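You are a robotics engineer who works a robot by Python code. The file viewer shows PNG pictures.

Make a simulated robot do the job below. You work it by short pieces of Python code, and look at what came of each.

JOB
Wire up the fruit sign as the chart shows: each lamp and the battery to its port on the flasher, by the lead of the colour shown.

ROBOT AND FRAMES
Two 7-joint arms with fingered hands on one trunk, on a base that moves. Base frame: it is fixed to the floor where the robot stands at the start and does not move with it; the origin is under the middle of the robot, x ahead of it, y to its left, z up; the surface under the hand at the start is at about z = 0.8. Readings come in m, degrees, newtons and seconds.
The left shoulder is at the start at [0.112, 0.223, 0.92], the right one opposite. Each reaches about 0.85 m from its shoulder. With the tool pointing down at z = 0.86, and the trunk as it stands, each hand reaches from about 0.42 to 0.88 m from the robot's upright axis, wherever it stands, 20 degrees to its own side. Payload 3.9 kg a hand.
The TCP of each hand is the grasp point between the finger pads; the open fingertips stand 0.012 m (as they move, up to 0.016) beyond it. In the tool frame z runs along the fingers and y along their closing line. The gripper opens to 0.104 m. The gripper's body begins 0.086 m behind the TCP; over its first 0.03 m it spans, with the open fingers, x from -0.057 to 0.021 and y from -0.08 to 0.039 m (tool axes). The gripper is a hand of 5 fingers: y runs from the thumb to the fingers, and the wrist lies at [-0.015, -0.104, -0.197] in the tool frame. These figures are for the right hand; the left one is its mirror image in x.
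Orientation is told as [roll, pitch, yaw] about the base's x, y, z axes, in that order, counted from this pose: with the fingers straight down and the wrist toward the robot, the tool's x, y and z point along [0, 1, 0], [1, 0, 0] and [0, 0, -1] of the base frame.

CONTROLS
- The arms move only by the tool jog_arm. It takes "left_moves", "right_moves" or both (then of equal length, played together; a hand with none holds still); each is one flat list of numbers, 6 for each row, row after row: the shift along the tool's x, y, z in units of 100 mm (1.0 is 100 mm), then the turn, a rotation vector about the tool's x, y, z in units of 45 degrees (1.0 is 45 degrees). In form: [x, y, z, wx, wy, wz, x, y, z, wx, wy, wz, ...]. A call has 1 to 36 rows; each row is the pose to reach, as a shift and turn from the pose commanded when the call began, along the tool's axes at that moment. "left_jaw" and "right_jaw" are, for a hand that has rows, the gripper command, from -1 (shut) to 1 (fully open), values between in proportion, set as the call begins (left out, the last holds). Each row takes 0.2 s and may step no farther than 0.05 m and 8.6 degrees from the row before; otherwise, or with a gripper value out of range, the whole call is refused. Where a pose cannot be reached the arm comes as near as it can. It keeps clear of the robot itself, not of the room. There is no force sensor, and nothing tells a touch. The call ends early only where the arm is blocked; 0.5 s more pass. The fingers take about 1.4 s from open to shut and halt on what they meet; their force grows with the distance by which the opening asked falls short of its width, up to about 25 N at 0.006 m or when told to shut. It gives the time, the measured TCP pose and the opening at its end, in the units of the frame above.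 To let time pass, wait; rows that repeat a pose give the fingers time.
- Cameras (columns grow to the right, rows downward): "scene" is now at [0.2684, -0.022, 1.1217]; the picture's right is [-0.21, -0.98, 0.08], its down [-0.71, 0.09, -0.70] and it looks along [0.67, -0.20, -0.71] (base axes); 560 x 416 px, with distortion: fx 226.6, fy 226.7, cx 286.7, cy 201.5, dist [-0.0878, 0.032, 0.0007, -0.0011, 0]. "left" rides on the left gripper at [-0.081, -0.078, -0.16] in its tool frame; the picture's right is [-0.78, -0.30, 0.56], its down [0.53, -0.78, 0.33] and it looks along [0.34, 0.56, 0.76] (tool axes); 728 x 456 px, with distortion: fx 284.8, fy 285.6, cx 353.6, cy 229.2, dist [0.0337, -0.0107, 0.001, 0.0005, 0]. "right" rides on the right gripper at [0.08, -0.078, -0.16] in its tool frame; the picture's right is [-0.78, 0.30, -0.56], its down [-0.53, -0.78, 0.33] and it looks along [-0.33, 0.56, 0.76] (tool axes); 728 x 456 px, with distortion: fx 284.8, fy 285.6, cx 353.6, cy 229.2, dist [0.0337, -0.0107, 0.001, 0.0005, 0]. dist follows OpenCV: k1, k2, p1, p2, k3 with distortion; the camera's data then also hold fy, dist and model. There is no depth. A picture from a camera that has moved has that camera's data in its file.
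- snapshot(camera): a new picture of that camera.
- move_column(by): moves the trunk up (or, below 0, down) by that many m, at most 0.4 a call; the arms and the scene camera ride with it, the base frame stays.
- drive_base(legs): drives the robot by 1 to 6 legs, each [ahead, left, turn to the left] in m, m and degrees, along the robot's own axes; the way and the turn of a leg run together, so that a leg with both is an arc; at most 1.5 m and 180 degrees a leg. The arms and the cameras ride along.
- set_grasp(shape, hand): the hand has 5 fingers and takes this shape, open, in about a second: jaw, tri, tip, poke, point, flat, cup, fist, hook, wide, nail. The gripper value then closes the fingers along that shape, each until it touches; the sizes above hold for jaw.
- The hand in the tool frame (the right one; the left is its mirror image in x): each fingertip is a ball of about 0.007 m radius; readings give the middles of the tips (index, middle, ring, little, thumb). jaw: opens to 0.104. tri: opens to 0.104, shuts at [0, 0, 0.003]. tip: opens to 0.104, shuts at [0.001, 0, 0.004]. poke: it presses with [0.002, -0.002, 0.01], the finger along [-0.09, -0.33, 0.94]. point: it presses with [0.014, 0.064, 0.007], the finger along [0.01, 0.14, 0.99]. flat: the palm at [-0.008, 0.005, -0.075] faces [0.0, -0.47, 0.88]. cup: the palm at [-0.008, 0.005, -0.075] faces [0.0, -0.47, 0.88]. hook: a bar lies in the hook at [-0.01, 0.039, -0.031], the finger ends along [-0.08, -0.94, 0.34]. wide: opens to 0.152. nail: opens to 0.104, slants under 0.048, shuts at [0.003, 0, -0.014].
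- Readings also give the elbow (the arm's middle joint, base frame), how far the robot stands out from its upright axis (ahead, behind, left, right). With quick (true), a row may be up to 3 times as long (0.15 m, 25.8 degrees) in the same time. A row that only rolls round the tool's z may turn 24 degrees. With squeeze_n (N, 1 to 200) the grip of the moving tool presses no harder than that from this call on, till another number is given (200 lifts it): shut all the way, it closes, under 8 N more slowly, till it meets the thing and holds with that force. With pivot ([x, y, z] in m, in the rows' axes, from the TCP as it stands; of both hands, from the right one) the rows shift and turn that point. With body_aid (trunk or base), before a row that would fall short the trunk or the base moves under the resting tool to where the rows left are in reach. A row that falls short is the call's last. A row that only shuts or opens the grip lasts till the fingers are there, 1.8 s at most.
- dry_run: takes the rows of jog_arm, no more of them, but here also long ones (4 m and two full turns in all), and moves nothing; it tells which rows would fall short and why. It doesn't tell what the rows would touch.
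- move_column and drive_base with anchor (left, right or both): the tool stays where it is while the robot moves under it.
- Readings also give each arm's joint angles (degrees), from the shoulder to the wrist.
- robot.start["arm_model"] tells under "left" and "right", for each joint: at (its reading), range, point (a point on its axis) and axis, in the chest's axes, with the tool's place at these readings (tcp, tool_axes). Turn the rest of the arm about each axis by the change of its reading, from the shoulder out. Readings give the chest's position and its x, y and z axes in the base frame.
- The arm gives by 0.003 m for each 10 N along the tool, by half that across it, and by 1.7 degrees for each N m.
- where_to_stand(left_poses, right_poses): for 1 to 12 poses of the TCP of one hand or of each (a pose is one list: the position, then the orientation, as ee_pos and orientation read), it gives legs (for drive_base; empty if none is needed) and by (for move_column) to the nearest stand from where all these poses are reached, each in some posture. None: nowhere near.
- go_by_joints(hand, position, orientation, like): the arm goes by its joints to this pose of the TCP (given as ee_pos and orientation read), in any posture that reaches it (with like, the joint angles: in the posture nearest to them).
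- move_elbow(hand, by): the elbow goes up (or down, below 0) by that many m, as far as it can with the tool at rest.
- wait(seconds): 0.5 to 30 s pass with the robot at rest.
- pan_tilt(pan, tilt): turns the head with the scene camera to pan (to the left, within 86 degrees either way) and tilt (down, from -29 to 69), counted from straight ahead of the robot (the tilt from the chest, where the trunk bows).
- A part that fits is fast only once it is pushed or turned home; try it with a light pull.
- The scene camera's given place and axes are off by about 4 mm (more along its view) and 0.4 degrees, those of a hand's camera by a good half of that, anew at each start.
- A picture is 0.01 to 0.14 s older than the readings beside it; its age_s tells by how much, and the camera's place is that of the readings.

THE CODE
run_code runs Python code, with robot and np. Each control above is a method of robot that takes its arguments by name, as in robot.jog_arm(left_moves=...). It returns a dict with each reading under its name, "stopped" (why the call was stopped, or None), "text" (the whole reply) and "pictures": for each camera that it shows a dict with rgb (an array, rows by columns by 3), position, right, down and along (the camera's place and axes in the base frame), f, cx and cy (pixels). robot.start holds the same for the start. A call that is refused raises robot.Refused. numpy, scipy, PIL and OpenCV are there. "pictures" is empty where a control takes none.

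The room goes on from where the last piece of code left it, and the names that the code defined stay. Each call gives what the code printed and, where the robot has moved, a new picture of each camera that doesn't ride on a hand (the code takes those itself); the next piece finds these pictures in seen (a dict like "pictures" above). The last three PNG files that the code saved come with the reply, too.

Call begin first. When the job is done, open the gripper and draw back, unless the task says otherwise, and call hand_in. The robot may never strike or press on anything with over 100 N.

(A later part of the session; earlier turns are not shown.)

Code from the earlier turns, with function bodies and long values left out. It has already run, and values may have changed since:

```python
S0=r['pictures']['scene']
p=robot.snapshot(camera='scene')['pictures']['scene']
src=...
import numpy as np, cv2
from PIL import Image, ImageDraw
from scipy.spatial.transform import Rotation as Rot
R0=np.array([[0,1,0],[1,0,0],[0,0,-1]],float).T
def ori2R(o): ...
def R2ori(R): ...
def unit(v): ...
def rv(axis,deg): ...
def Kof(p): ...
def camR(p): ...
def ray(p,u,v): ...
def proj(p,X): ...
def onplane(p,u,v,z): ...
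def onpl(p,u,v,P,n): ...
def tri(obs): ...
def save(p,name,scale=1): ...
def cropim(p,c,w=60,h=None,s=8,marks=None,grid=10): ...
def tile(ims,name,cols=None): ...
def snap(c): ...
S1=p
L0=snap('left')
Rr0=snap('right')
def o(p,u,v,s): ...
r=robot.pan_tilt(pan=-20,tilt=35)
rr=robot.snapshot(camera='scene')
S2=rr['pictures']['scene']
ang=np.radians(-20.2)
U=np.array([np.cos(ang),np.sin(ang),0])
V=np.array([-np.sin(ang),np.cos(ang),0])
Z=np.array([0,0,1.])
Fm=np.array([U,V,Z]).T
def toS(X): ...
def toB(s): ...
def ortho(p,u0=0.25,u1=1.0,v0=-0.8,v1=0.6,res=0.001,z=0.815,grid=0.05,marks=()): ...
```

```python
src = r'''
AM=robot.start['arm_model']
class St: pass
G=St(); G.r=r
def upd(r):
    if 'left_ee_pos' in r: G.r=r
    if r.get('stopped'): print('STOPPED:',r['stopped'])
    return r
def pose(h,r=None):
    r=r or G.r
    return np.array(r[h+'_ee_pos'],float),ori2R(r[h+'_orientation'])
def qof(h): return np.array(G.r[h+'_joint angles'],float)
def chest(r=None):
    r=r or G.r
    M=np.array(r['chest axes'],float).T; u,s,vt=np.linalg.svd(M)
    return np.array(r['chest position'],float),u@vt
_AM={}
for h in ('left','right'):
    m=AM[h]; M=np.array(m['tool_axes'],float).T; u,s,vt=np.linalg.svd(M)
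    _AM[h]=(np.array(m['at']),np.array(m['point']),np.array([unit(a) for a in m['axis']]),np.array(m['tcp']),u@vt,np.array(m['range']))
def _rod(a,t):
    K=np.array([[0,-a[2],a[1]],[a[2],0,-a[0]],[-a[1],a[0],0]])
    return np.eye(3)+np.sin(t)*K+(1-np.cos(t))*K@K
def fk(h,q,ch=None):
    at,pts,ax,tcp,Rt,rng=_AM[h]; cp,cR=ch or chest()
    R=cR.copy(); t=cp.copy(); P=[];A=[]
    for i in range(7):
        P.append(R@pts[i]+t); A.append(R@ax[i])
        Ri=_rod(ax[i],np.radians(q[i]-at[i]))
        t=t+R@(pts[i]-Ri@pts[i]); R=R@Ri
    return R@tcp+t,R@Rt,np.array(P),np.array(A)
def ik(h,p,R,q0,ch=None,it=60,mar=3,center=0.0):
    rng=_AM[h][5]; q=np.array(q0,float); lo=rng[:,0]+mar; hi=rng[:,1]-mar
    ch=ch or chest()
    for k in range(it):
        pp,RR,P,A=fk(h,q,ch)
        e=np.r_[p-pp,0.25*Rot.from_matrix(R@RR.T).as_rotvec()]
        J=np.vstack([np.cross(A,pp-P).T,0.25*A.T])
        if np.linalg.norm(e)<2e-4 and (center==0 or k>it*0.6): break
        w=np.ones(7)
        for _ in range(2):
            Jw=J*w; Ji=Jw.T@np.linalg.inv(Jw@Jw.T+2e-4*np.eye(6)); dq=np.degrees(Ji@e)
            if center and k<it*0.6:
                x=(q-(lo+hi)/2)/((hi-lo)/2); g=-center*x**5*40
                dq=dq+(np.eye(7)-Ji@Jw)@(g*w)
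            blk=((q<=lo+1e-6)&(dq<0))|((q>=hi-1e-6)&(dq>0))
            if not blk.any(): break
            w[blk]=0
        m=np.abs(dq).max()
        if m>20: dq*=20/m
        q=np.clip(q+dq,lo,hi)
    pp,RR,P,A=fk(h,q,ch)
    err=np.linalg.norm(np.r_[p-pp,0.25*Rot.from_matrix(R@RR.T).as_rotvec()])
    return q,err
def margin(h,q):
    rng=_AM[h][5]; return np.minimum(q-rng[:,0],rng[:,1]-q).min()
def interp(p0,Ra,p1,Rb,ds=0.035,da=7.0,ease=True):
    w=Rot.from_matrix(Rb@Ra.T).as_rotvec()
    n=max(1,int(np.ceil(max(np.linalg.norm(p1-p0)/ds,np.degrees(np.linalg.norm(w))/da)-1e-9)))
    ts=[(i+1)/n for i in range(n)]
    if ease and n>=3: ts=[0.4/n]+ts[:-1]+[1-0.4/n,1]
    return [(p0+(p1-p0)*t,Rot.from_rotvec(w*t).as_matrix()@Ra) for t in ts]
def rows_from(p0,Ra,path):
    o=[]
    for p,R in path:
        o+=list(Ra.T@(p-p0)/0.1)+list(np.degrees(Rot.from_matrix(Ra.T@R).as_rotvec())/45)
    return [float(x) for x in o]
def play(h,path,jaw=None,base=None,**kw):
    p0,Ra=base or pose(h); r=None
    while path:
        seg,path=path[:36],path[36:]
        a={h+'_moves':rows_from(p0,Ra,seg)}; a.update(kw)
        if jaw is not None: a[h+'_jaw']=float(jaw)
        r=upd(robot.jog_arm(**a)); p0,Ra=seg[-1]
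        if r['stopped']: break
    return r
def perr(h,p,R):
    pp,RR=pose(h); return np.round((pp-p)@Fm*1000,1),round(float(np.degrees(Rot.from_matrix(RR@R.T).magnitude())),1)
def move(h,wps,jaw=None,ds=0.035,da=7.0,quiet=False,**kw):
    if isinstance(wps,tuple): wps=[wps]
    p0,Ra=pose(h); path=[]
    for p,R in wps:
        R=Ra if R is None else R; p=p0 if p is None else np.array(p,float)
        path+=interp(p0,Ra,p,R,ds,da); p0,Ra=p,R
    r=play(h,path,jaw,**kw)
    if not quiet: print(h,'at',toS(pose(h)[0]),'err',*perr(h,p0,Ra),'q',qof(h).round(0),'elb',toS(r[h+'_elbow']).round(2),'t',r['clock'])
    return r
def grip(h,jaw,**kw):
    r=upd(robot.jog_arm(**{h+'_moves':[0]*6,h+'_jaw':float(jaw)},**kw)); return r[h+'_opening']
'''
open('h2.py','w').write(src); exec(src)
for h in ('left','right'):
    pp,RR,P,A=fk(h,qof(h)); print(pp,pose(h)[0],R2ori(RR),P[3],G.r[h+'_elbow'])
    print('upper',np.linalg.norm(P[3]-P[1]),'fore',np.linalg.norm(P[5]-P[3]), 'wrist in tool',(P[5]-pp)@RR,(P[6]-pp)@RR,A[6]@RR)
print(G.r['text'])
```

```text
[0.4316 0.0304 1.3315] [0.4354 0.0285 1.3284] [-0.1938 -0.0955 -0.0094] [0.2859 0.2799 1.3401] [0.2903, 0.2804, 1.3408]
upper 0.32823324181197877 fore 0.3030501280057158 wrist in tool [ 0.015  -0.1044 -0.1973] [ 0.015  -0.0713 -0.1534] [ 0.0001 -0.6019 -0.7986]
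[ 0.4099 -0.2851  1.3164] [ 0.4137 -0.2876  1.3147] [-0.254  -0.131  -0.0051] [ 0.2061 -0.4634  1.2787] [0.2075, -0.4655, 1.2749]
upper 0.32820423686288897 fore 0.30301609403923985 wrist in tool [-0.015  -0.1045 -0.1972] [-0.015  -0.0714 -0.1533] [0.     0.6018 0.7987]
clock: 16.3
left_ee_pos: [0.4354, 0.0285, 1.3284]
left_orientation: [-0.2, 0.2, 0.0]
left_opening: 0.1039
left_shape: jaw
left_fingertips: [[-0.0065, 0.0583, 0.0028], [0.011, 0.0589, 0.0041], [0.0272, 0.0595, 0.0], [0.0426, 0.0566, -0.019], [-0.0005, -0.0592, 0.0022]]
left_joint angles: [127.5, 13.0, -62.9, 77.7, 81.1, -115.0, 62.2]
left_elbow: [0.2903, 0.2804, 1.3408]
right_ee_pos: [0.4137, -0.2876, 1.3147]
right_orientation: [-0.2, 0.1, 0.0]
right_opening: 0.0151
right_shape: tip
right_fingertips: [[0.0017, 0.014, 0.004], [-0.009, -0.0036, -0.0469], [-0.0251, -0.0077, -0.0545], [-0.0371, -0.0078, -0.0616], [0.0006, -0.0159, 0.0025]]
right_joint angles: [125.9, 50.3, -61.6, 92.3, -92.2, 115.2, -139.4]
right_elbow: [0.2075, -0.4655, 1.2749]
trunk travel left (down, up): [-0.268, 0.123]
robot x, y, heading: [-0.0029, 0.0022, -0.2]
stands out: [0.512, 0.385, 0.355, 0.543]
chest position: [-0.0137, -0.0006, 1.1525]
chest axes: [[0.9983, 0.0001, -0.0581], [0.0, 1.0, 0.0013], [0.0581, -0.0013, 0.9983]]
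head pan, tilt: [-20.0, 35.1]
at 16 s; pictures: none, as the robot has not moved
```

```python
src=r'''
def gR(h,d,a,s,roll=0):
    d=unit(d); sg=s*(1 if h=='right' else -1); a=np.radians(a)
    up=unit(Z-d*d[2])
    z=np.sin(a)*d-np.cos(a)*up; x=sg*(np.cos(a)*d+np.sin(a)*up)
    return rv(d,roll)@np.array([x,np.cross(z,x),z]).T
def dirS(deg): return np.cos(np.radians(deg))*U+np.sin(np.radians(deg))*V
def stand(u,v,z=1.1525,head=-20.2,pitch=3.3):
    Rz=rv(Z,head); return toB([u,v,0])+Rz@np.array([-0.012,0,z]),Rz@rv([0,1,0],pitch)
rs=np.random.RandomState(0)
def sols(h,p,R,ch=None,n=10,center=1.0):
    rng=_AM[h][5]; out=[]
    for k in range(n):
        q0=rng[:,0]+(rng[:,1]-rng[:,0])*(0.1+0.8*rs.rand(7)); q0[0]=rs.uniform(20,120); q0[1]=rs.uniform(10,70); q0[2]=rs.uniform(-80,20);q0[3]=rs.uniform(50,110)
        q,e=ik(h,p,R,q0,ch,center=center)
        if e<1e-3 and all(np.abs(q-o).max()>50 for o in out): out.append(q)
    return sorted(out,key=lambda q:-margin(h,q))
'''
open('h3.py','w').write(src); exec(src)
ch=stand(0.17,-0.05)
for h in ('right','left'):
  for s in (1,-1):
    for v in (0.22,0.05,-0.2,-0.34,-0.52):
        p=toB([0.79,v,0.858 if -0.25<v<0.1 else 0.947]); R=gR(h,U,45,s)
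        o=sols(h,p,R,ch,n=6)
        print(h,s,v,[(q.round(0).astype(int).tolist(),toS(fk(h,q,ch)[2][3]).round(2).tolist()) for q in o[:2]])
```

```text
right 1 0.22 []
right 1 0.05 []
right 1 -0.2 [([94, 12, -123, 81, -133, 89, 8], [0.52, -0.32, 1.14]), ([35, -8, -24, 81, -45, -90, 121], [0.38, -0.22, 0.89])]
right 1 -0.34 [([103, 37, -117, 96, -138, 87, -6], [0.46, -0.46, 1.19]), ([38, -1, -5, 96, -39, -90, 96], [0.4, -0.26, 0.89])]
right 1 -0.52 [([38, 31, -7, 90, -7, -83, 103], [0.37, -0.44, 0.93]), ([119, -7, 144, 90, -160, 11, 88], [0.5, -0.24, 1.28])]
right -1 0.22 []
right -1 0.05 [([62, 8, -68, 72, 43, -41, -44], [0.48, -0.3, 0.99]), ([98, 3, -126, 72, -149, 13, -155], [0.52, -0.27, 1.16])]
right -1 -0.2 [([63, 43, -69, 86, -100, 33, 107], [0.42, -0.48, 1.03]), ([60, 42, -64, 86, 78, -35, -74], [0.41, -0.48, 1.02])]
right -1 -0.34 [([60, 54, -48, 83, -82, 52, 86], [0.37, -0.53, 1.05]), ([51, 47, -30, 83, 87, -62, -93], [0.38, -0.5, 1.01])]
right -1 -0.52 [([76, 60, -68, 51, -49, 64, 50], [0.37, -0.55, 1.1]), ([58, 50, -22, 51, 97, -78, -123], [0.38, -0.52, 1.04])]
left 1 0.22 [([103, 34, -118, 95, -136, 89, -4], [0.47, 0.34, 1.19]), ([38, -3, -8, 95, -41, -91, 98], [0.4, 0.16, 0.89])]
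left 1 0.05 [([93, 4, -122, 75, -129, 91, 8], [0.52, 0.18, 1.14]), ([39, -11, -29, 75, -46, -94, 126], [0.4, 0.1, 0.9])]
left 1 -0.2 []
left 1 -0.34 []
left 1 -0.52 []
left -1 0.22 [([57, 50, -43, 85, -89, 54, 91], [0.38, 0.42, 1.03]), ([51, 46, -31, 85, 84, -61, -90], [0.38, 0.4, 1.0])]
left -1 0.05 [([52, 32, -52, 86, 63, -44, -69], [0.42, 0.33, 0.97]), ([54, 33, -55, 86, -116, 42, 112], [0.42, 0.34, 0.98])]
left -1 -0.2 [([68, 1, -76, 64, 43, -37, -37], [0.49, 0.16, 1.01]), ([98, -6, -130, 64, -143, 12, -153], [0.52, 0.12, 1.16])]
left -1 -0.34 []
left -1 -0.52 []
at 16 s; pictures: none, as the robot has not moved
```

```python
pr,Rr_=pose('right')
mk=[]
for a,s,col in [(45,1,(255,0,255)),(45,-1,(0,255,255)),(65,-1,(255,255,0))]:
    d=np.array([s*np.cos(np.radians(a)),0,np.sin(np.radians(a))])
    for t in (-0.02,-0.01,0,0.01,0.02,0.03,0.04):
        uv=proj(P_tip,pr+Rr_@(np.array([0,0,0.003])+d*t)); mk.append((uv[0],uv[1],col))
cropim(P_tip,(350,280),140,s=6,marks=mk).save('c.png')
# left hand out of the way, to the left
pl,Rl=pose('left')
move('left',(np.array([0.45,0.30,1.25]),None))
move('right',(np.array([0.42,-0.15,1.36]),gR('right',[0,1,0],35,1)))
r=upd(robot.pan_tilt(pan=-25,tilt=-10))
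p=snap('scene'); save(p,'s.png',2.5); H1=(p,pose('right'),G.r['right_fingertips'])
```

```text
left at [0.3191 0.4355 1.2536] err [ 0.3 -1.5  3.6] 0.1 q [129.  58. -80.  97.  91. -99.  40.] elb [-0.    0.52  1.27] t 19.6
right at [0.4468 0.0014 1.3622] err [ 0.8 -2.9  2.2] 0.2 q [ 127.   48.  -64.   92.  -76.   90. -112.] elb [ 0.36 -0.35  1.29] t 22.3
at 24 s; pictures: scene, c.png, s.png
```

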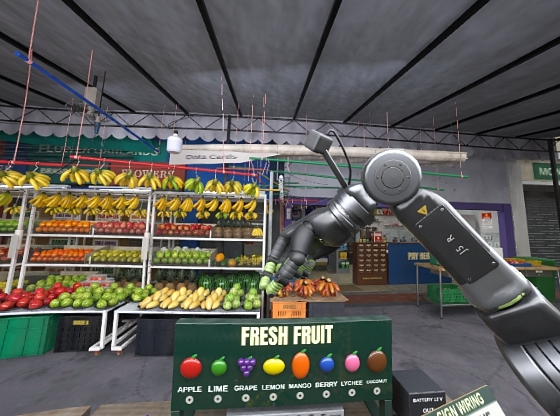

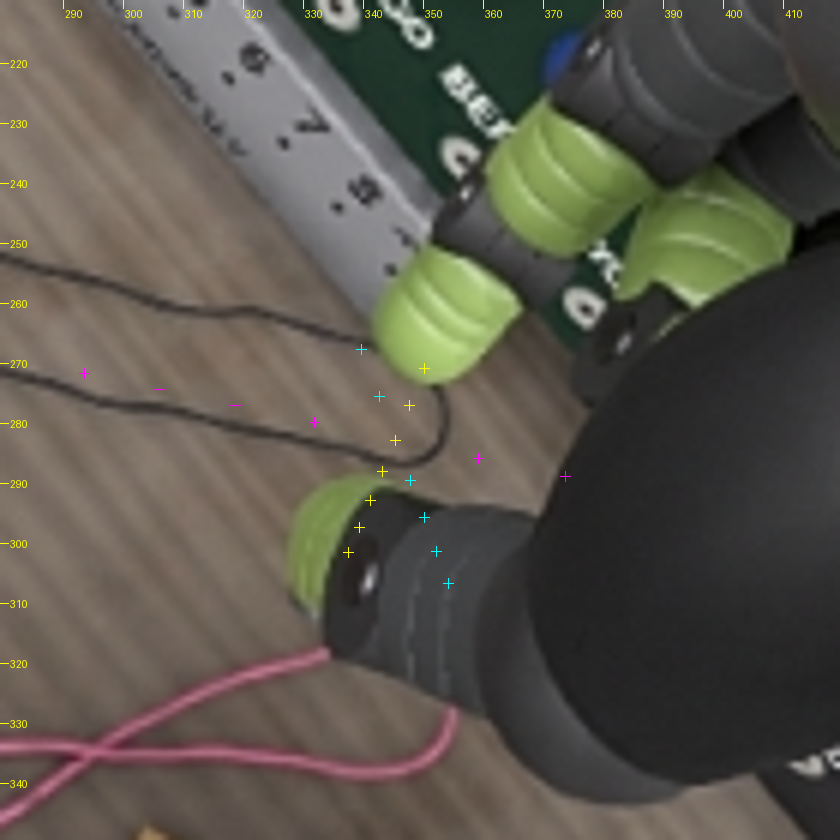

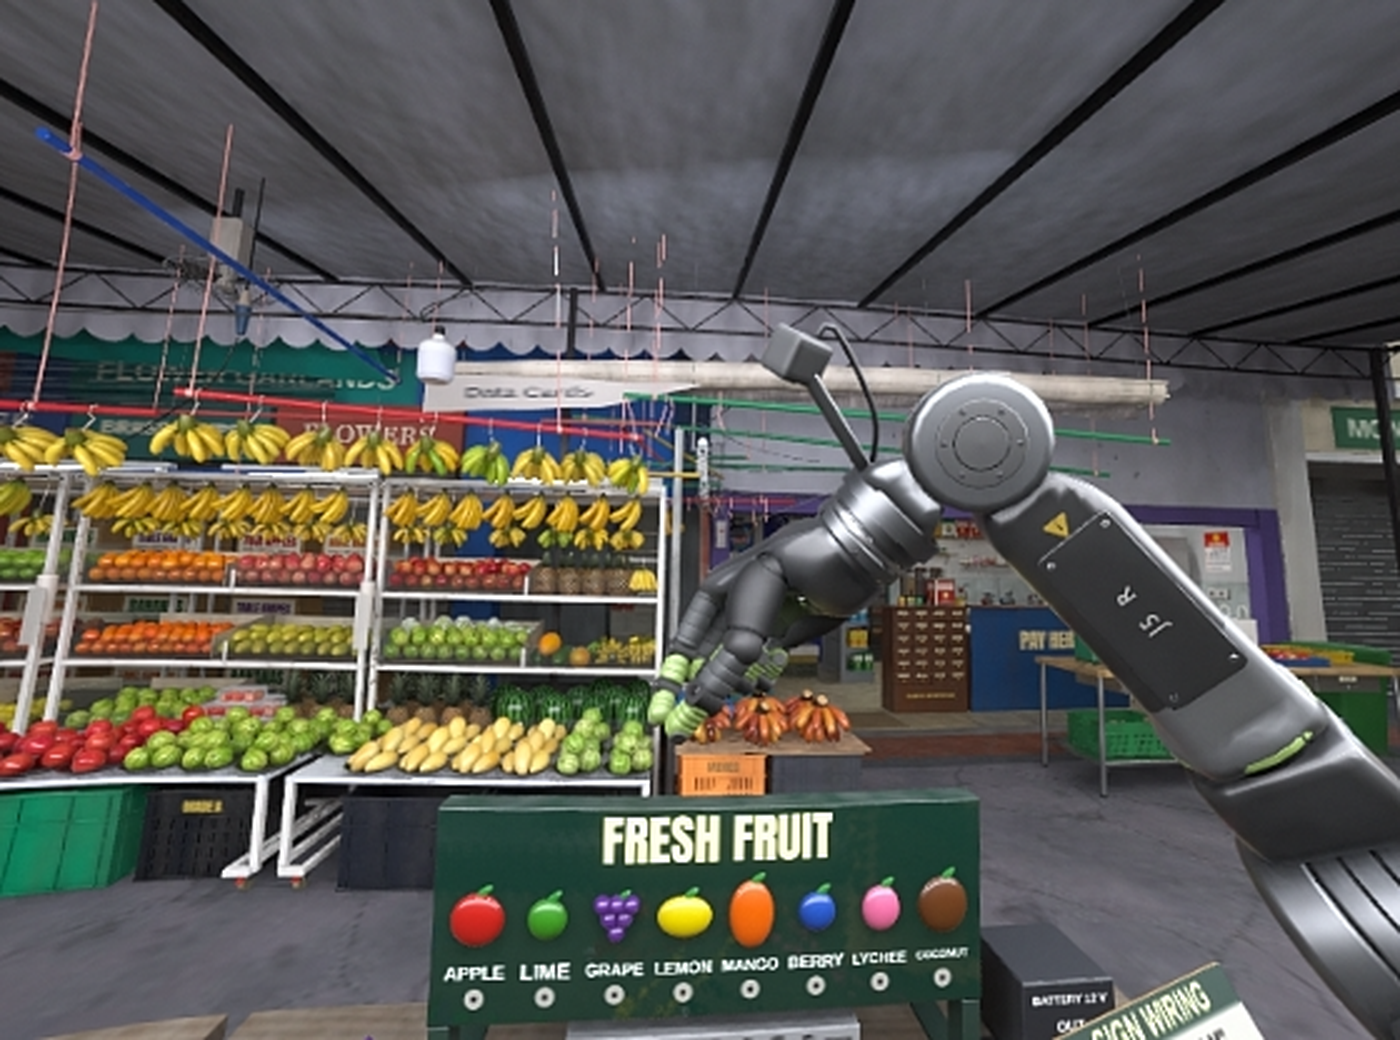

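```python
src=r'''
CAM={'left':(np.array([-0.081,-0.078,-0.16]),unit([0.336,0.555,0.761])),'right':(np.array([0.08,-0.078,-0.16]),unit([-0.334,0.555,0.762]))}
def look(h,C,T,spin):
    c,al=CAM[h]; w=unit(np.array(T)-C)
    ax=np.cross(al,w); R=rv(ax,np.degrees(np.arccos(np.dot(al,w))))
    R=rv(w,spin)@R
    return np.array(C)-R@c,R
def track(h,wps,q=None,start=None,ch=None):
    q=qof(h) if q is None else q; p0,Ra=start or pose(h); worst=0; mm=999; Q=[]
    for p,R in wps:
        for pp,RR in interp(p0,Ra,p,R,0.04,10,False):
            q,e=ik(h,pp,RR,q,ch,it=15,mar=0); worst=max(worst,e); mm=min(mm,margin(h,q)); Q.append(q)
        p0,Ra=p,R
    return Q,worst,mm
def dry(h,wps):
    if isinstance(wps,tuple): wps=[wps]
    p0,Ra=pose(h); r=robot.dry_run(**{h+'_moves':rows_from(p0,Ra,wps)}); return r['text']
'''
open('h4.py','w').write(src); exec(src)
pr,Rr_=pose('right')
C=pr+np.array([0.03,0.2,0]);
for spin in range(0,360,30):
    p,R=look('left',C,pr+[0.0,0,0.0],spin)
    Q,w,mm=track('left',[(p,R)])
    print(spin,(p-pr).round(2),R2ori(R).round(0),round(w,3),round(mm),Q[-1].round(0))
```

```text
0 [ 0.01  0.01 -0.04] [-39. -55. -86.] 0.0 18 [ 92.  -0. -45.  54. 146. -71. -35.]
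30 [ 0.02  0.01 -0.03] [  12.  -51. -127.] 0.0 19 [101.  -4. -45.  42. 142. -82. -62.]
60 [ 0.03  0.   -0.01] [  42.  -31. -148.] 0.0 20 [108.  -3. -46.  41. 135. -85. -85.]
90 [0.04 0.   0.  ] [  61.   -7. -155.] 0.0 21 [ 109.    1.  -48.   52.  129.  -79. -104.]
120 [0.03 0.01 0.02] [  79.   18. -153.] 0.0 20 [ 110.    8.  -52.   69.  123.  -68. -120.]
150 [0.02 0.01 0.03] [ 101.   41. -142.] 0.075 0 [122.  23. -88.  84. 164. -37. 172.]
180 [-0.    0.01  0.04] [ 141.   55. -111.] 0.0 0 [136.  26. -97.  99. 159. -17. 171.]
210 [-0.02  0.01  0.03] [-168.   51.  -70.] 0.0 6 [127.  29. -93. 107. 128.  -2. 166.]
240 [-0.03  0.01  0.01] [-138.   31.  -49.] 0.0 15 [109.  28. -82. 108. 130.   1. 122.]
270 [-0.03  0.02 -0.  ] [-119.    7.  -43.] 0.0 17 [ 86.  20. -60. 101. 137. -15.  69.]
300 [-0.03  0.01 -0.02] [-101.  -18.  -44.] 0.0 19 [ 79.  12. -50.  87. 144. -35.  26.]
330 [-0.01  0.01 -0.03] [-79. -41. -56.] 0.0 17 [ 84.   5. -46.  71. 147. -54.  -7.]
at 24 s; pictures: none, as the robot has not moved
```

```python
src=r'''
def look(h,C,T,spin,al=None):
    c,_=CAM[h]; sg=1 if h=='right' else -1
    al=unit([0.3*sg,0.3,0.9]) if al is None else unit(al)
    w=unit(np.array(T)-C)
    ax=np.cross(al,w); R=rv(ax,np.degrees(np.arccos(np.dot(al,w))))
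    R=rv(w,spin)@R
    return np.array(C)-R@c,R
'''
open('h4.py','a').write(src); exec(src)
C=pr+np.array([0.0,0.27,0]);
for spin in range(0,360,30):
    p,R=look('left',C,pr+[0.0,0,0.0],spin)
    Q,w,mm=track('left',[(p,R)])
    print(spin,(p-pr).round(2),R2ori(R).round(0),round(w,3),round(mm),Q[-1].round(0))
```

```text
0 [0.11 0.13 0.07] [  66.  -65. -135.] 0.0 23 [ 90.  17. -34.  75. 127. -40. -63.]
30 [0.06 0.13 0.12] [  93.  -39. -157.] 0.0 22 [ 92.  14. -28.  75. 132. -49. -91.]
60 [-0.01  0.13  0.13] [ 105.  -11. -162.] 0.0 21 [  93.   14.  -26.   81.  135.  -57. -115.]
90 [-0.07  0.13  0.11] [ 114.   18. -162.] 0.11 0 [ 94.  25. -49.  90. 164. -54. 172.]
120 [-0.12  0.13  0.06] [ 127.   46. -155.] 0.013 0 [107.  37. -58. 101. 164. -57. 172.]
150 [-0.13  0.13 -0.01] [ 164.   69. -122.] 0.0 0 [117.  46. -75. 110. 164. -53. 143.]
180 [-0.11  0.13 -0.07] [-114.   65.  -45.] 0.0 11 [112.  48. -75. 115. 145. -50. 124.]
210 [-0.06  0.13 -0.12] [-87.  39. -23.] 0.0 16 [105.  47. -75. 115. 125. -45. 104.]
240 [ 0.01  0.13 -0.13] [-75.  11. -18.] 0.0 19 [100.  45. -73. 109. 111. -37.  81.]
270 [ 0.07  0.13 -0.11] [-66. -18. -18.] 0.0 21 [ 95.  40. -69. 100. 105. -30.  53.]
300 [ 0.12  0.13 -0.06] [-53. -46. -25.] 0.0 23 [ 91.  33. -59.  89. 111. -27.  14.]
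330 [0.13 0.13 0.01] [-16. -69. -58.] 0.0 24 [ 89.  24. -45.  80. 120. -31. -27.]
at 24 s; pictures: none, as the robot has not moved
```

```python
p,R=look('left',C,pr,330)
move('left',(p,R))
p=snap('left'); uv=proj(p,pr); print(uv)
def upcrop(p,X,w=160,s=6,marks=()):
    # virtual pinhole aimed at X, upright
    o=np.array(p['position']); a=unit(X-o); rgt=unit(np.cross(a,Z)); dn=np.cross(a,rgt)
    n=w*s; g=(np.arange(n)-n/2)/s/p['f']; xx,yy=np.meshgrid(g,g)
    P=o+a+xx.ravel()[:,None]*rgt+yy.ravel()[:,None]*dn
    m=proj(p,P).astype(np.float32)
    im=Image.fromarray(cv2.remap(p['rgb'],m[:,0].reshape(n,n),m[:,1].reshape(n,n),cv2.INTER_CUBIC)); d=ImageDraw.Draw(im)
    for M in marks:
        c=M-o; x=c@rgt/(c@a)*p['f']*s+n/2; y=c@dn/(c@a)*p['f']*s+n/2
        d.line([(x-5,y),(x+5,y)],fill=(255,0,255)); d.line([(x,y-5),(x,y+5)],fill=(255,0,255))
    return im
pr,Rr_=pose('right')
tips=[pr+Rr_@np.array(t) for t in G.r['right_fingertips']]
upcrop(p,pr,marks=tips+[pr+[k*0.01,0,-0.01] for k in range(-6,7)]).save('c.png'); save(p,'l.png',1.5)
```

```text
left at [0.5242 0.1664 1.371 ] err [-2.8  1.3 -1.4] 0.3 q [ 88.  25. -44.  81. 118. -32. -25.] elb [0.19 0.44 1.14] t 28.3
[600.1302 190.0519]
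at 28 s; pictures: scene, c.png, l.png
```

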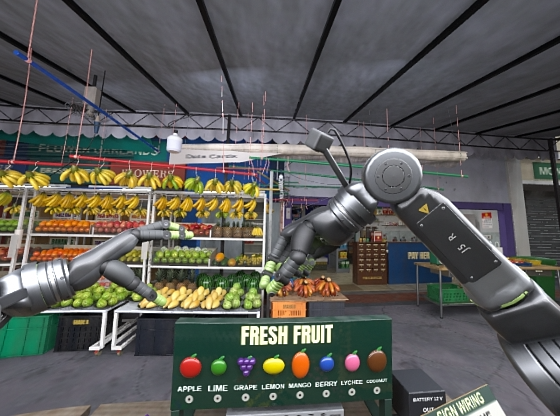

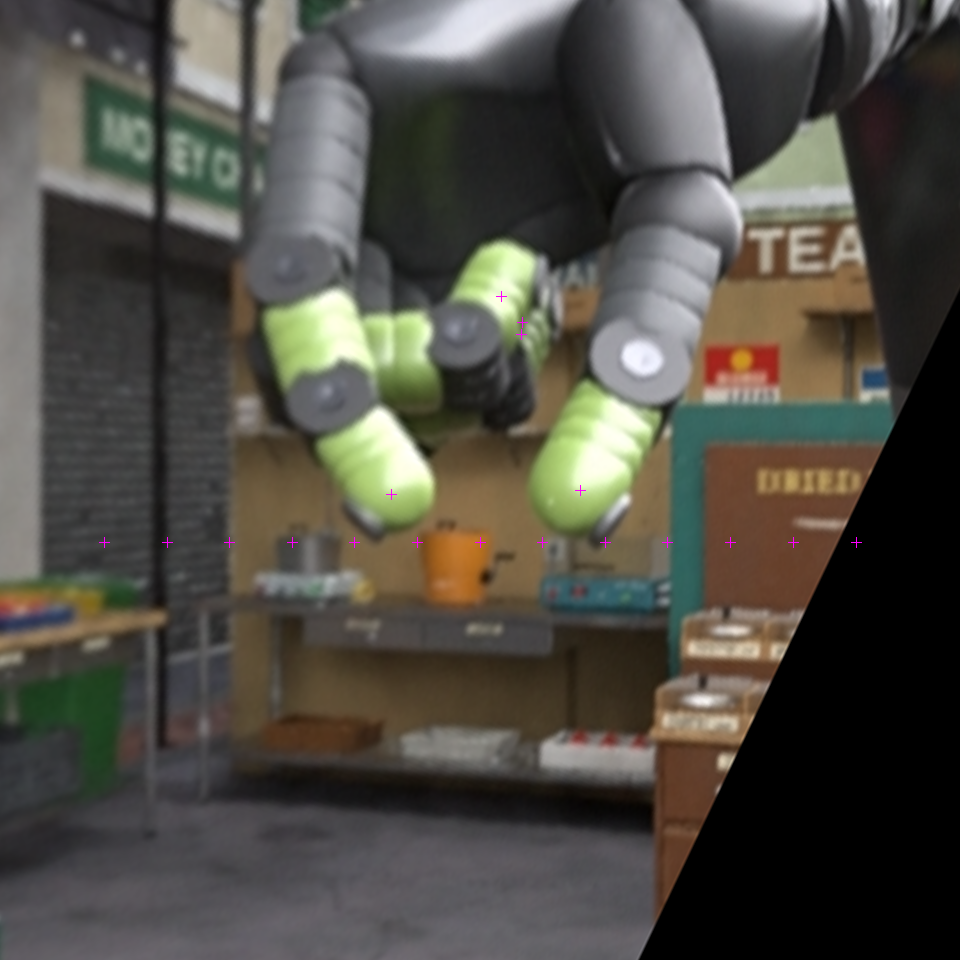

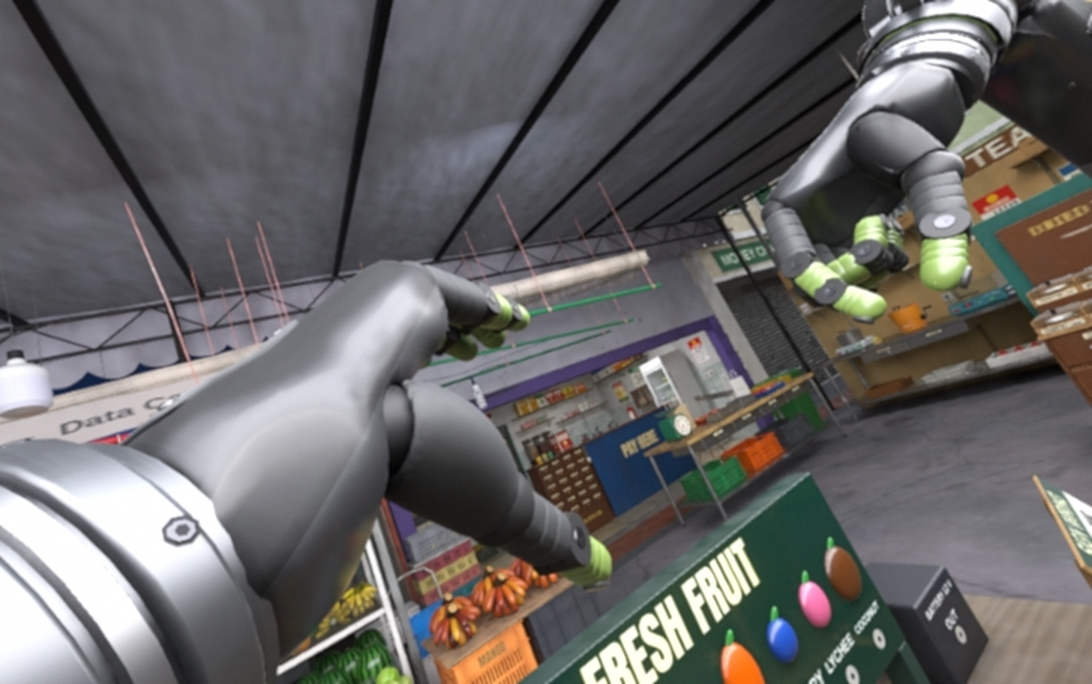

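```python
import time
C=np.array([0.30,0.42,1.15]); T=np.array([0.12,0.0,0.8])
for spin in range(0,360,30):
    p,R=look('left',C,T,spin)
    Q,w,mm=track('left',[(p,R)])
    print(spin,p.round(2),R2ori(R).round(0),round(w,3),round(mm),Q[-1].round(0))
r=upd(robot.pan_tilt(pan=0,tilt=68))
```

```text
0 [0.22 0.24 1.17] [  68.   -1. -180.] 0.0 2 [  44.   41.   13.  115.  162. -113.  -99.]
30 [0.17 0.28 1.15] [ 74.  22. 163.] 0.035 0 [   7.   80.   21.  122.  164. -115. -172.]
60 [0.13 0.32 1.12] [ 73.  45. 143.] 0.098 0 [  22.   66.   21.  133.  164. -115. -172.]
90 [0.13 0.37 1.06] [ 50.  66. 106.] 0.0 0 [  59.  111.  -53.  120.  135. -114.   85.]
120 [0.17 0.4  1.01] [-11.  67.  31.] 0.0 5 [  92.  106.  -83.  116.  120. -110.   56.]
150 [0.22 0.41 0.97] [-35.  47.  -8.] 0.0 25 [ 76. 103. -76. 111. 120. -90.  23.]
180 [0.29 0.39 0.96] [-38.  23. -28.] 0.0 31 [ 63.  96. -66. 105. 127. -77.  -6.]
210 [0.34 0.35 0.97] [-32.  -0. -46.] 0.0 27 [ 54.  88. -53. 100. 134. -73. -31.]
240 [0.38 0.31 1.01] [-19. -20. -66.] 0.0 24 [ 47.  79. -38.  98. 140. -76. -52.]
270 [0.38 0.26 1.06] [  3. -33. -95.] 0.0 21 [ 44.  70. -24.  99. 143. -83. -68.]
300 [0.34 0.23 1.12] [  32.  -33. -129.] 0.0 18 [ 43.  60. -11. 103. 146. -92. -81.]
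330 [0.29 0.22 1.15] [  55.  -21. -158.] 0.0 12 [  43.   50.    1.  109.  152. -103.  -91.]
at 30 s; pictures: scene
```

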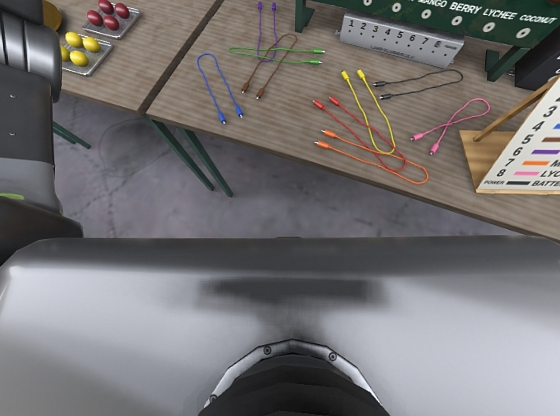

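```python
p,R=look('left',np.array([0.30,0.45,1.17]),np.array([0.2,0.0,0.8]),270)
move('left',(p,R))
p=snap('left')
mk=[np.array([x,0,z]) for x in (0,0.1,0.2,0.3,0.4) for z in (0.4,0.6,0.8,1.0)]
upcrop(p,np.array([0.15,0,0.75]),w=400,s=2,marks=mk).save('c.png'); save(p,'l.png',1.5)
```

```text
left at [0.2715 0.4486 1.0656] err [2.4 3.6 1.8] 0.2 q [ 48.  77. -29.  92. 142. -79. -62.] elb [-0.09  0.54  1.11] t 34.7
at 35 s; pictures: scene, c.png, l.png
```

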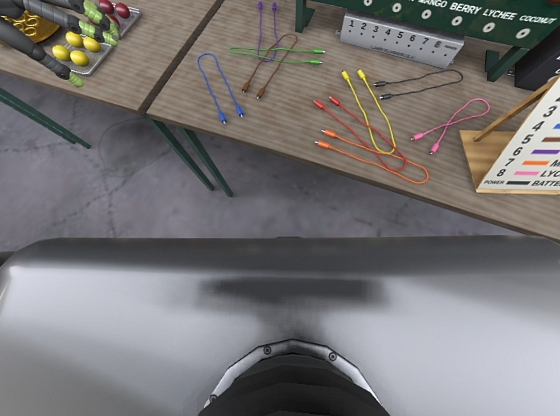

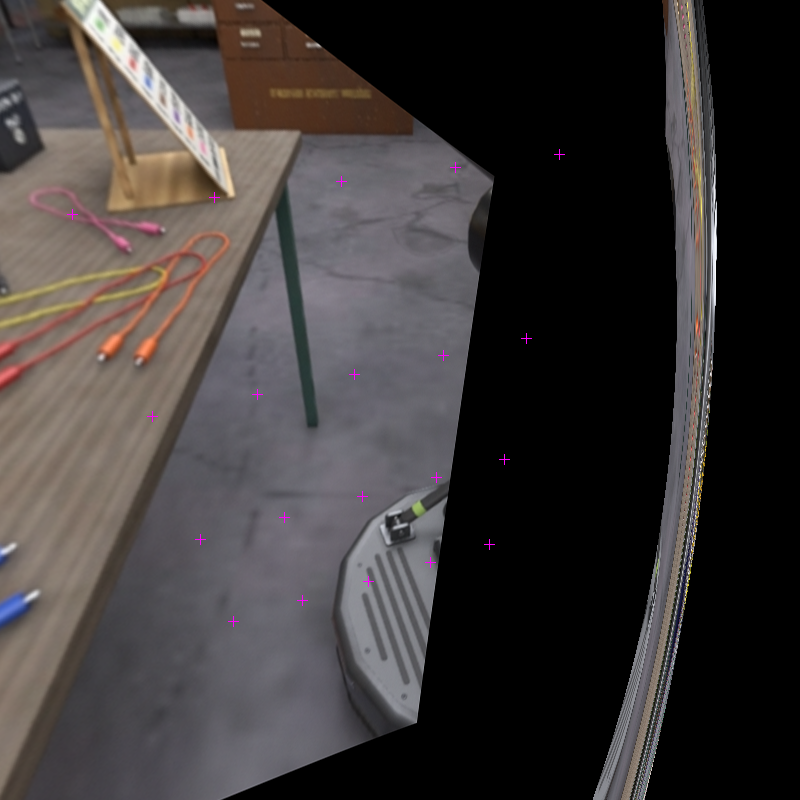

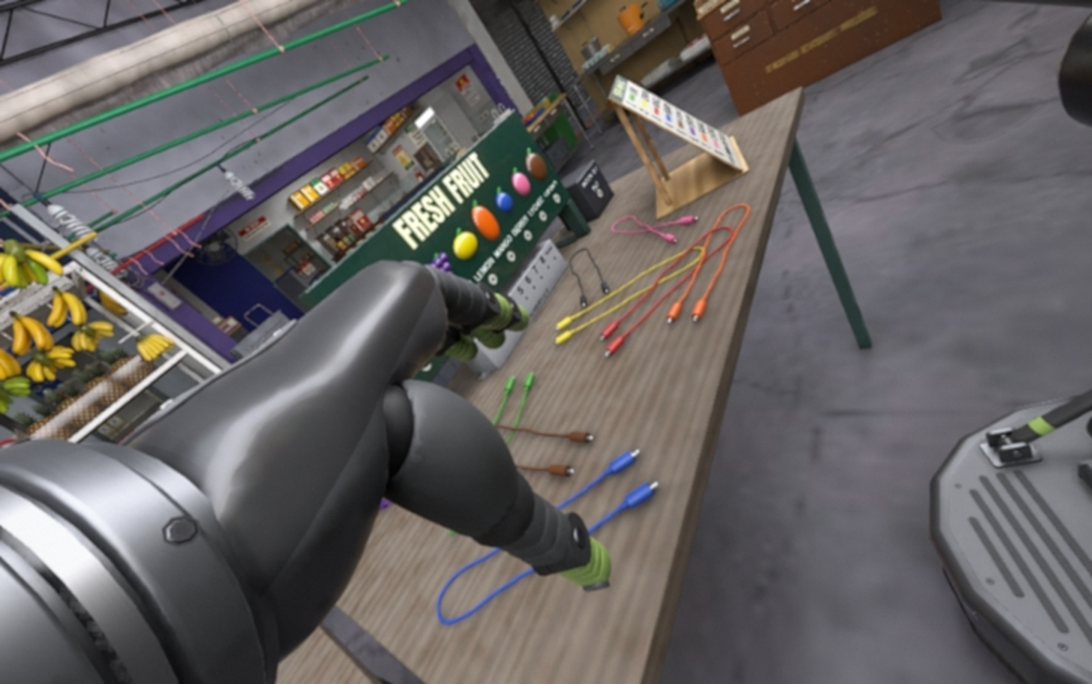

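```python
pl,Rl=pose('left'); Cc=pl+Rl@CAM['left'][0]
Rn=rv(Z,-25)@Rl; pn=Cc-Rn@CAM['left'][0]+np.array([0,0.02,0.02])
print(pn,dry('left',(pn,Rn)))
move('left',(pn,Rn))
p=snap('left')
upcrop(p,np.array([0.15,0,0.75]),w=400,s=2,marks=mk).save('c.png'); save(p,'l.png',1.5)
```

```text
[0.3469 0.3141 1.0856] every row is in reach
left fingertips at the last pose, as now bent (base frame): [[0.329, 0.264, 1.111], [0.345, 0.26, 1.11], [0.363, 0.257, 1.113], [0.38, 0.265, 1.127], [0.353, 0.365, 1.056]]
left at [0.2123 0.416  1.086 ] err [-4.8  1.4  0.4] 0.4 q [  54.   72.  -29.   92.  146. -100.  -66.] elb [-0.07  0.54  1.09] t 36.3
at 36 s; pictures: scene, c.png, l.png
```

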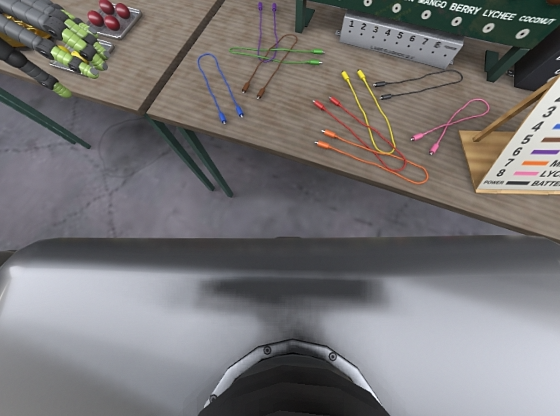

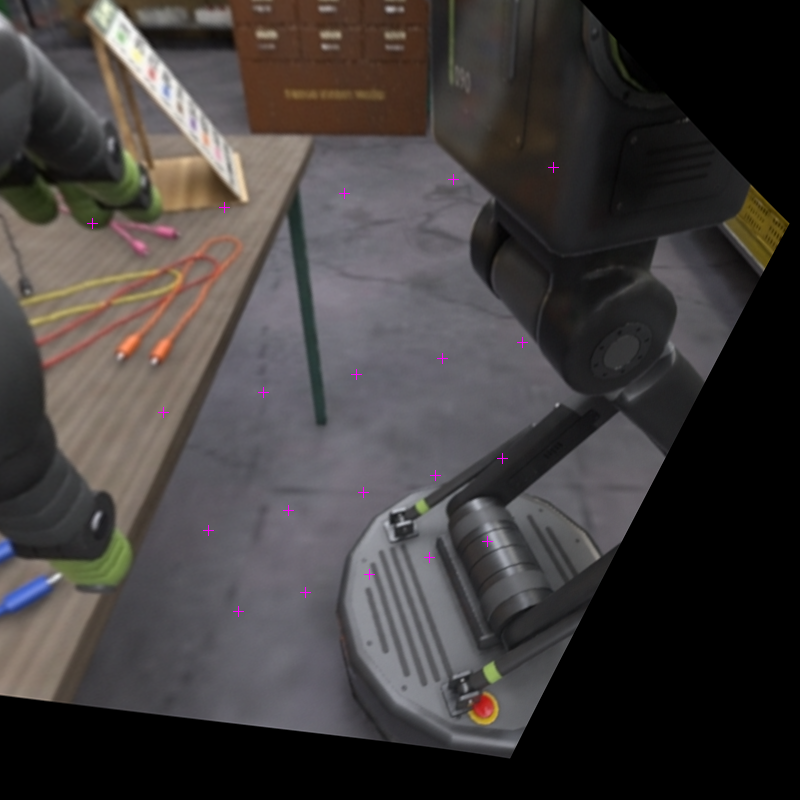

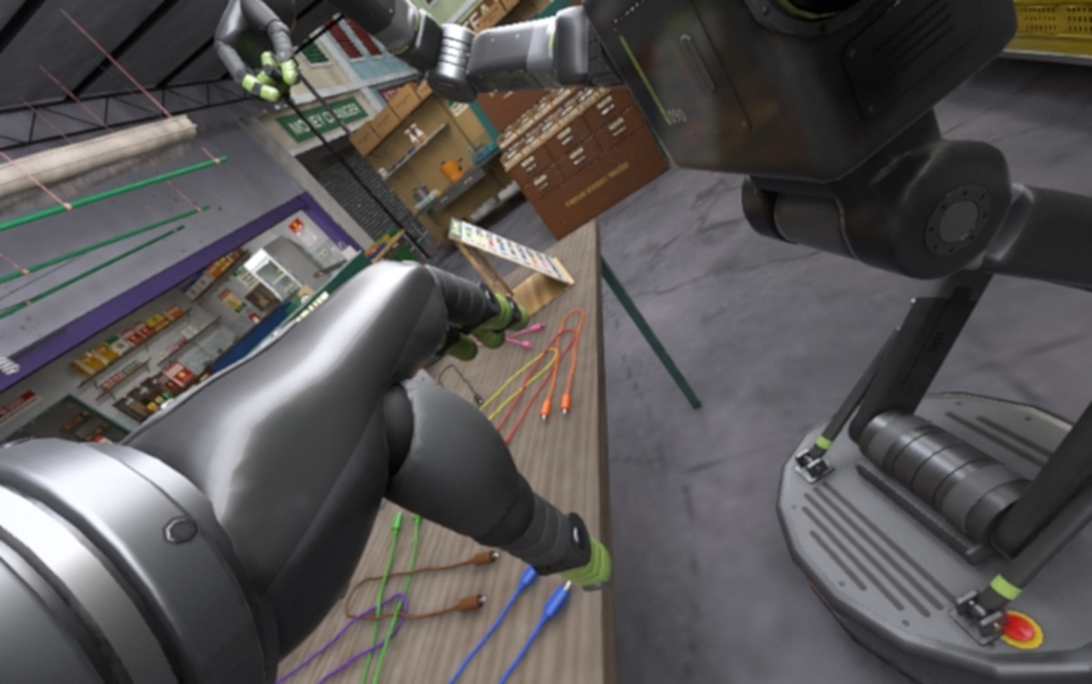

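```python
Lside=p
def ts(obs):
    X,e=tri(obs); return toS(X).round(3),e
print('easel TL',ts([o_ for o_ in [(S2,1037/2.5,450/2.5),(P_tri,362,365)]]))
print('easel TR',ts([(S2,1198/2.5,421/2.5),(P_tri,466,419)]))
print('sign TL',ts([(S2,506/2.5,278/2.5),(S1,0,0)]) if 0 else toS(onpl(S2,506/2.5,278/2.5,toB([0.82,0,0]),U)))
print('sign TR',toS(onpl(S2,1032/2.5,289/2.5,toB([0.82,0,0]),U)))
print('battery out',ts([(S0,1327/2.5,385/2.5),(S1,688/2.5,508/2.5),(H1[0],0,0)][:2]), toS(onpl(S0,1327/2.5,385/2.5,toB([0.825,0,0]),U)))
print('legs',toS(onplane(S2,447/2.5,950/2.5,0)),toS(onplane(S2,383/2.5,950/2.5,0)),toS(onplane(S2,1040/2.5,942/2.5,0)))
print('lamp mango',toS(onpl(S2,796/2.5,373/2.5,toB([0.81,0,0]),U)))
ch=stand(0.2,0.0)
q=np.array([94,12,-123,81,-133,89,8.])
for (u,v,z) in [(0.79,-0.03,0.858),(0.79,-0.1,0.858),(0.79,-0.2,0.858),(0.79,-0.34,0.947),(0.79,-0.5,0.88)]:
    qq,e=ik('right',toB([u,v,z]),gR('right',U,40,1),q,ch,center=1.0); print(v,qq.round(0),round(e,3),toS(fk('right',qq,ch)[2][3]).round(2))
for (u,v) in [(0.7,-0.2),(0.7,0),(0.55,-0.2),(0.55,0),(0.45,-0.1)]:
    qq=q.copy()
    for dd in range(-30,211,30):
        qq,e=ik('right',toB([u,v,0.82]),gR('right',dirS(dd),40,1),qq,ch,center=1.0); print(u,v,dd,qq.round(0),round(e,3),toS(fk('right',qq,ch)[2][3]).round(2))
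```

```text
easel TL (array([ 0.552, -0.297,  1.096]), [[-2.2, 0.0], [1.6, 3.2]])
easel TR (array([ 0.641, -0.533,  1.083]), [[-1.9, 0.3], [1.8, 2.5]])
sign TL [0.82   0.2653 1.1644]
sign TR [ 0.82   -0.3947  1.1678]
battery out (array([ 0.824, -0.513,  0.862]), [[0.3, 1.2], [-0.4, -0.8]]) [ 0.825  -0.5106  0.8647]
legs [0.3992 0.519  0.    ] [0.3962 0.6466 0.    ] [ 0.4173 -0.6849  0.    ]
lamp mango [ 0.81   -0.1044  1.0468]
-0.03 [  93.   -5. -120.   69. -122.   95.    5.] 0.0 [ 0.55 -0.18  1.14]
-0.1 [  95.    6. -122.   81. -124.   92.    7.] 0.0 [ 0.55 -0.24  1.15]
-0.2 [  96.   22. -122.   91. -132.   90.    5.] 0.0 [ 0.54 -0.33  1.15]
-0.34 [ 102.   48. -113.  101. -138.   88.  -15.] 0.0 [ 0.46 -0.45  1.18]
-0.5 [  83.   63. -100.   89. -150.   68.  -29.] 0.0 [ 0.39 -0.51  1.12]
0.7 -0.2 -30 [  94.   11. -128.   87. -107.  101.   34.] 0.0 [ 0.55 -0.27  1.14]
0.7 -0.2 0 [  94.   23. -129.  107. -134.   96.   21.] 0.0 [ 0.53 -0.33  1.15]
0.7 -0.2 30 [  97.   37. -135.  118. -161.   78.    4.] 0.0 [ 0.5  -0.41  1.16]
0.7 -0.2 60 [  14.   41.  -25.  116. -161.   56.  -95.] 0.0 [ 0.29 -0.43  0.91]
0.7 -0.2 90 [  61.   63.  -84.  101. -108.   19. -127.] 0.0 [ 0.37 -0.51  1.07]
0.7 -0.2 120 [  30.   48.  -27.   90.  -96.   62. -169.] 0.078 [ 0.34 -0.46  0.96]
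0.7 -0.2 150 [  32.   48.  -27.   88.  -93.   78. -169.] 0.201 [ 0.35 -0.46  0.96]
0.7 -0.2 180 [  41.   42.  -36.   79.  -77.   96. -169.] 0.285 [ 0.39 -0.43  0.96]
0.7 -0.2 210 [  64.   30.  -52.   87.  -78.  112. -169.] 0.319 [ 0.49 -0.37  1.02]
0.7 0 -30 [  82.  -20. -118.   49. -107.  111.   25.] 0.0 [ 0.52 -0.09  1.09]
0.7 0 0 [  91.  -10. -124.   81. -118.  100.   21.] 0.0 [ 0.54 -0.15  1.13]
0.7 0 30 [  93.    3. -126.  101. -141.   88.   10.] 0.0 [ 0.55 -0.22  1.14]
0.7 0 60 [ 106.    6. -144.  109. -161.   60.   11.] 0.001 [ 0.55 -0.25  1.21]
0.7 0 90 [  46.   34.  -64.  103. -148.   45.  -99.] 0.0 [ 0.43 -0.39  0.95]
0.7 0 120 [  59.   33.  -72.   84.  -89.   39. -163.] 0.0 [ 0.47 -0.38  1.  ]
0.7 0 150 [  49.   29.  -49.   80.  -99.   67. -169.] 0.132 [ 0.45 -0.37  0.95]
0.7 0 180 [  49.   29.  -49.   77.  -94.   83. -169.] 0.26 [ 0.45 -0.37  0.96]
0.7 0 210 [  58.   15.  -50.   79.  -90.   97. -169.] 0.287 [ 0.5  -0.29  0.98]
0.55 -0.2 -30 [  98.    8. -134.  116.  -98.  100.   64.] 0.0 [ 0.55 -0.25  1.16]
0.55 -0.2 0 [  98.   11. -142.  132. -125.  103.   55.] 0.0 [ 0.55 -0.27  1.16]
0.55 -0.2 30 [  94.   30. -144.  141. -161.  104.   24.] 0.018 [ 0.52 -0.37  1.14]
0.55 -0.2 60 [ -22.   11.    6.  140. -161.   63. -131.] 0.0 [ 0.11 -0.29  0.85]
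0.55 -0.2 90 [  -9.   70.  -20.  128. -130.   27. -120.] 0.0 [ 0.22 -0.53  1.03]
0.55 -0.2 120 [  15.   71.  -35.  117.  -85.   40. -169.] 0.038 [ 0.26 -0.53  1.04]
0.55 -0.2 150 [  24.   66.  -36.  112.  -83.   65. -169.] 0.142 [ 0.29 -0.52  1.02]
0.55 -0.2 180 [  27.   14.   -6.  110. -100.  112. -169.] 0.22 [ 0.37 -0.3   0.87]
0.55 -0.2 210 [  54.   31.  -52.  113.  -77.  112. -169.] 0.241 [ 0.46 -0.38  0.98]
0.55 0 -30 [  90.  -20. -123.   83.  -87.  110.   58.] 0.0 [ 0.53 -0.09  1.12]
0.55 0 0 [  94.  -18. -127.  104. -104.  105.   49.] 0.0 [ 0.53 -0.1   1.14]
0.55 0 30 [  96.  -11. -133.  121. -130.  102.   38.] 0.0 [ 0.54 -0.14  1.15]
0.55 0 60 [ 101.   -2. -144.  132. -161.   88.   23.] 0.002 [ 0.55 -0.2   1.18]
0.55 0 90 [  -2.   11.  -24.  130. -161.   68. -136.] 0.005 [ 0.21 -0.28  0.83]
0.55 0 120 [  57.   47.  -85.  118. -123.   30. -124.] 0.0 [ 0.42 -0.45  1.01]
0.55 0 150 [  56.   42.  -75.  105.  -87.   48. -169.] 0.05 [ 0.43 -0.43  1.  ]
0.55 0 180 [  60.   38.  -75.  101.  -83.   67. -169.] 0.161 [ 0.45 -0.41  1.01]
0.55 0 210 [  52.   11.  -48.   92.  -83.  112. -169.] 0.207 [ 0.48 -0.27  0.95]
0.45 -0.1 -30 [  92.  -13. -128.  115.  -82.  102.   82.] 0.0 [ 0.54 -0.13  1.13]
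0.45 -0.1 0 [  92.  -17. -135.  129. -101.  106.   77.] 0.0 [ 0.53 -0.11  1.13]
0.45 -0.1 30 [  91.  -16. -144.  141. -127.  112.   65.] 0.011 [ 0.54 -0.12  1.12]
0.45 -0.1 60 [  85.    2. -144.  141. -161.  112.   22.] 0.063 [ 0.55 -0.22  1.09]
0.45 -0.1 90 [ -27.   38.  -12.  141. -148.   45. -134.] 0.021 [ 0.11 -0.42  0.92]
0.45 -0.1 120 [  43.   72.  -82.  134. -122.   21. -135.] 0.0 [ 0.3  -0.53  1.06]
0.45 -0.1 150 [  61.   61.  -90.  128.  -90.   38. -169.] 0.04 [ 0.37 -0.5   1.06]
0.45 -0.1 180 [  79.   48. -102.  126.  -85.   52. -169.] 0.112 [ 0.45 -0.45  1.09]
0.45 -0.1 210 [  48.   27.  -50.  114.  -72.  112. -169.] 0.179 [ 0.44 -0.36  0.95]
at 36 s; pictures: none, as the robot has not moved
```

```python
r=upd(robot.set_grasp(shape='tip',hand='left'))
pl=np.array([0.45,0.25,1.25]); Rl=gR('left',[0.3,-1,0],55,1)
q,e=ik('left',pl,Rl,[70,40,-50,92,-76,60,-112],center=1); print(q.round(0),e)
r=upd(robot.go_by_joints(hand='left',position=pl.tolist(),orientation=R2ori(Rl).tolist(),like=q.tolist()))
print(r['text'])
move('right',(np.array([0.45,-0.22,1.27]),gR('right',[0.3,1,0],55,1)))
r=upd(robot.pan_tilt(pan=-20,tilt=30))
```

```text
[  97.   76.  -53.  114.  -84.   65. -100.] 4.125885206566369e-07
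clock: 42.8
left_ee_pos: [0.4499, 0.249, 1.2505]
left_orientation: [-55.1, 0.2, 16.7]
left_opening: 0.1037
left_shape: tip
left_fingertips: [[-0.0014, 0.0577, 0.002], [0.0083, -0.0028, -0.0473], [0.0246, -0.0073, -0.0556], [0.0357, -0.0083, -0.061], [-0.0003, -0.0602, 0.0018]]
left_joint angles: [97.5, 76.9, -54.0, 114.6, -83.2, 64.1, -100.2]
left_elbow: [0.1138, 0.5392, 1.17]
right_ee_pos: [0.419, -0.1523, 1.362]
right_orientation: [35.2, 0.0, -0.1]
right_opening: 0.0152
right_shape: tip
right_fingertips: [[0.0017, 0.014, 0.004], [-0.009, -0.0036, -0.0469], [-0.0251, -0.0077, -0.0545], [-0.0371, -0.0078, -0.0616], [0.0006, -0.0159, 0.0025]]
right_joint angles: [127.6, 48.4, -65.2, 92.3, -75.0, 89.6, -111.7]
right_elbow: [0.212, -0.4568, 1.2883]
trunk travel left (down, up): [-0.268, 0.123]
robot x, y, heading: [-0.0029, 0.0022, -0.2]
stands out: [0.517, 0.384, 0.611, 0.532]
chest position: [-0.0136, 0.001, 1.1539]
chest axes: [[0.9985, 0.0, -0.0554], [0.0, 1.0, -0.0006], [0.0554, 0.0006, 0.9985]]
head pan, tilt: [0.0, 68.1]
right at [ 0.5015 -0.0499  1.2676] err [ 3.2  1.2 -2.4] 0.4 q [110.  73. -65. 114. -85.  64. -95.] elb [ 0.31 -0.45  1.19] t 45.1
at 47 s; pictures: scene
```

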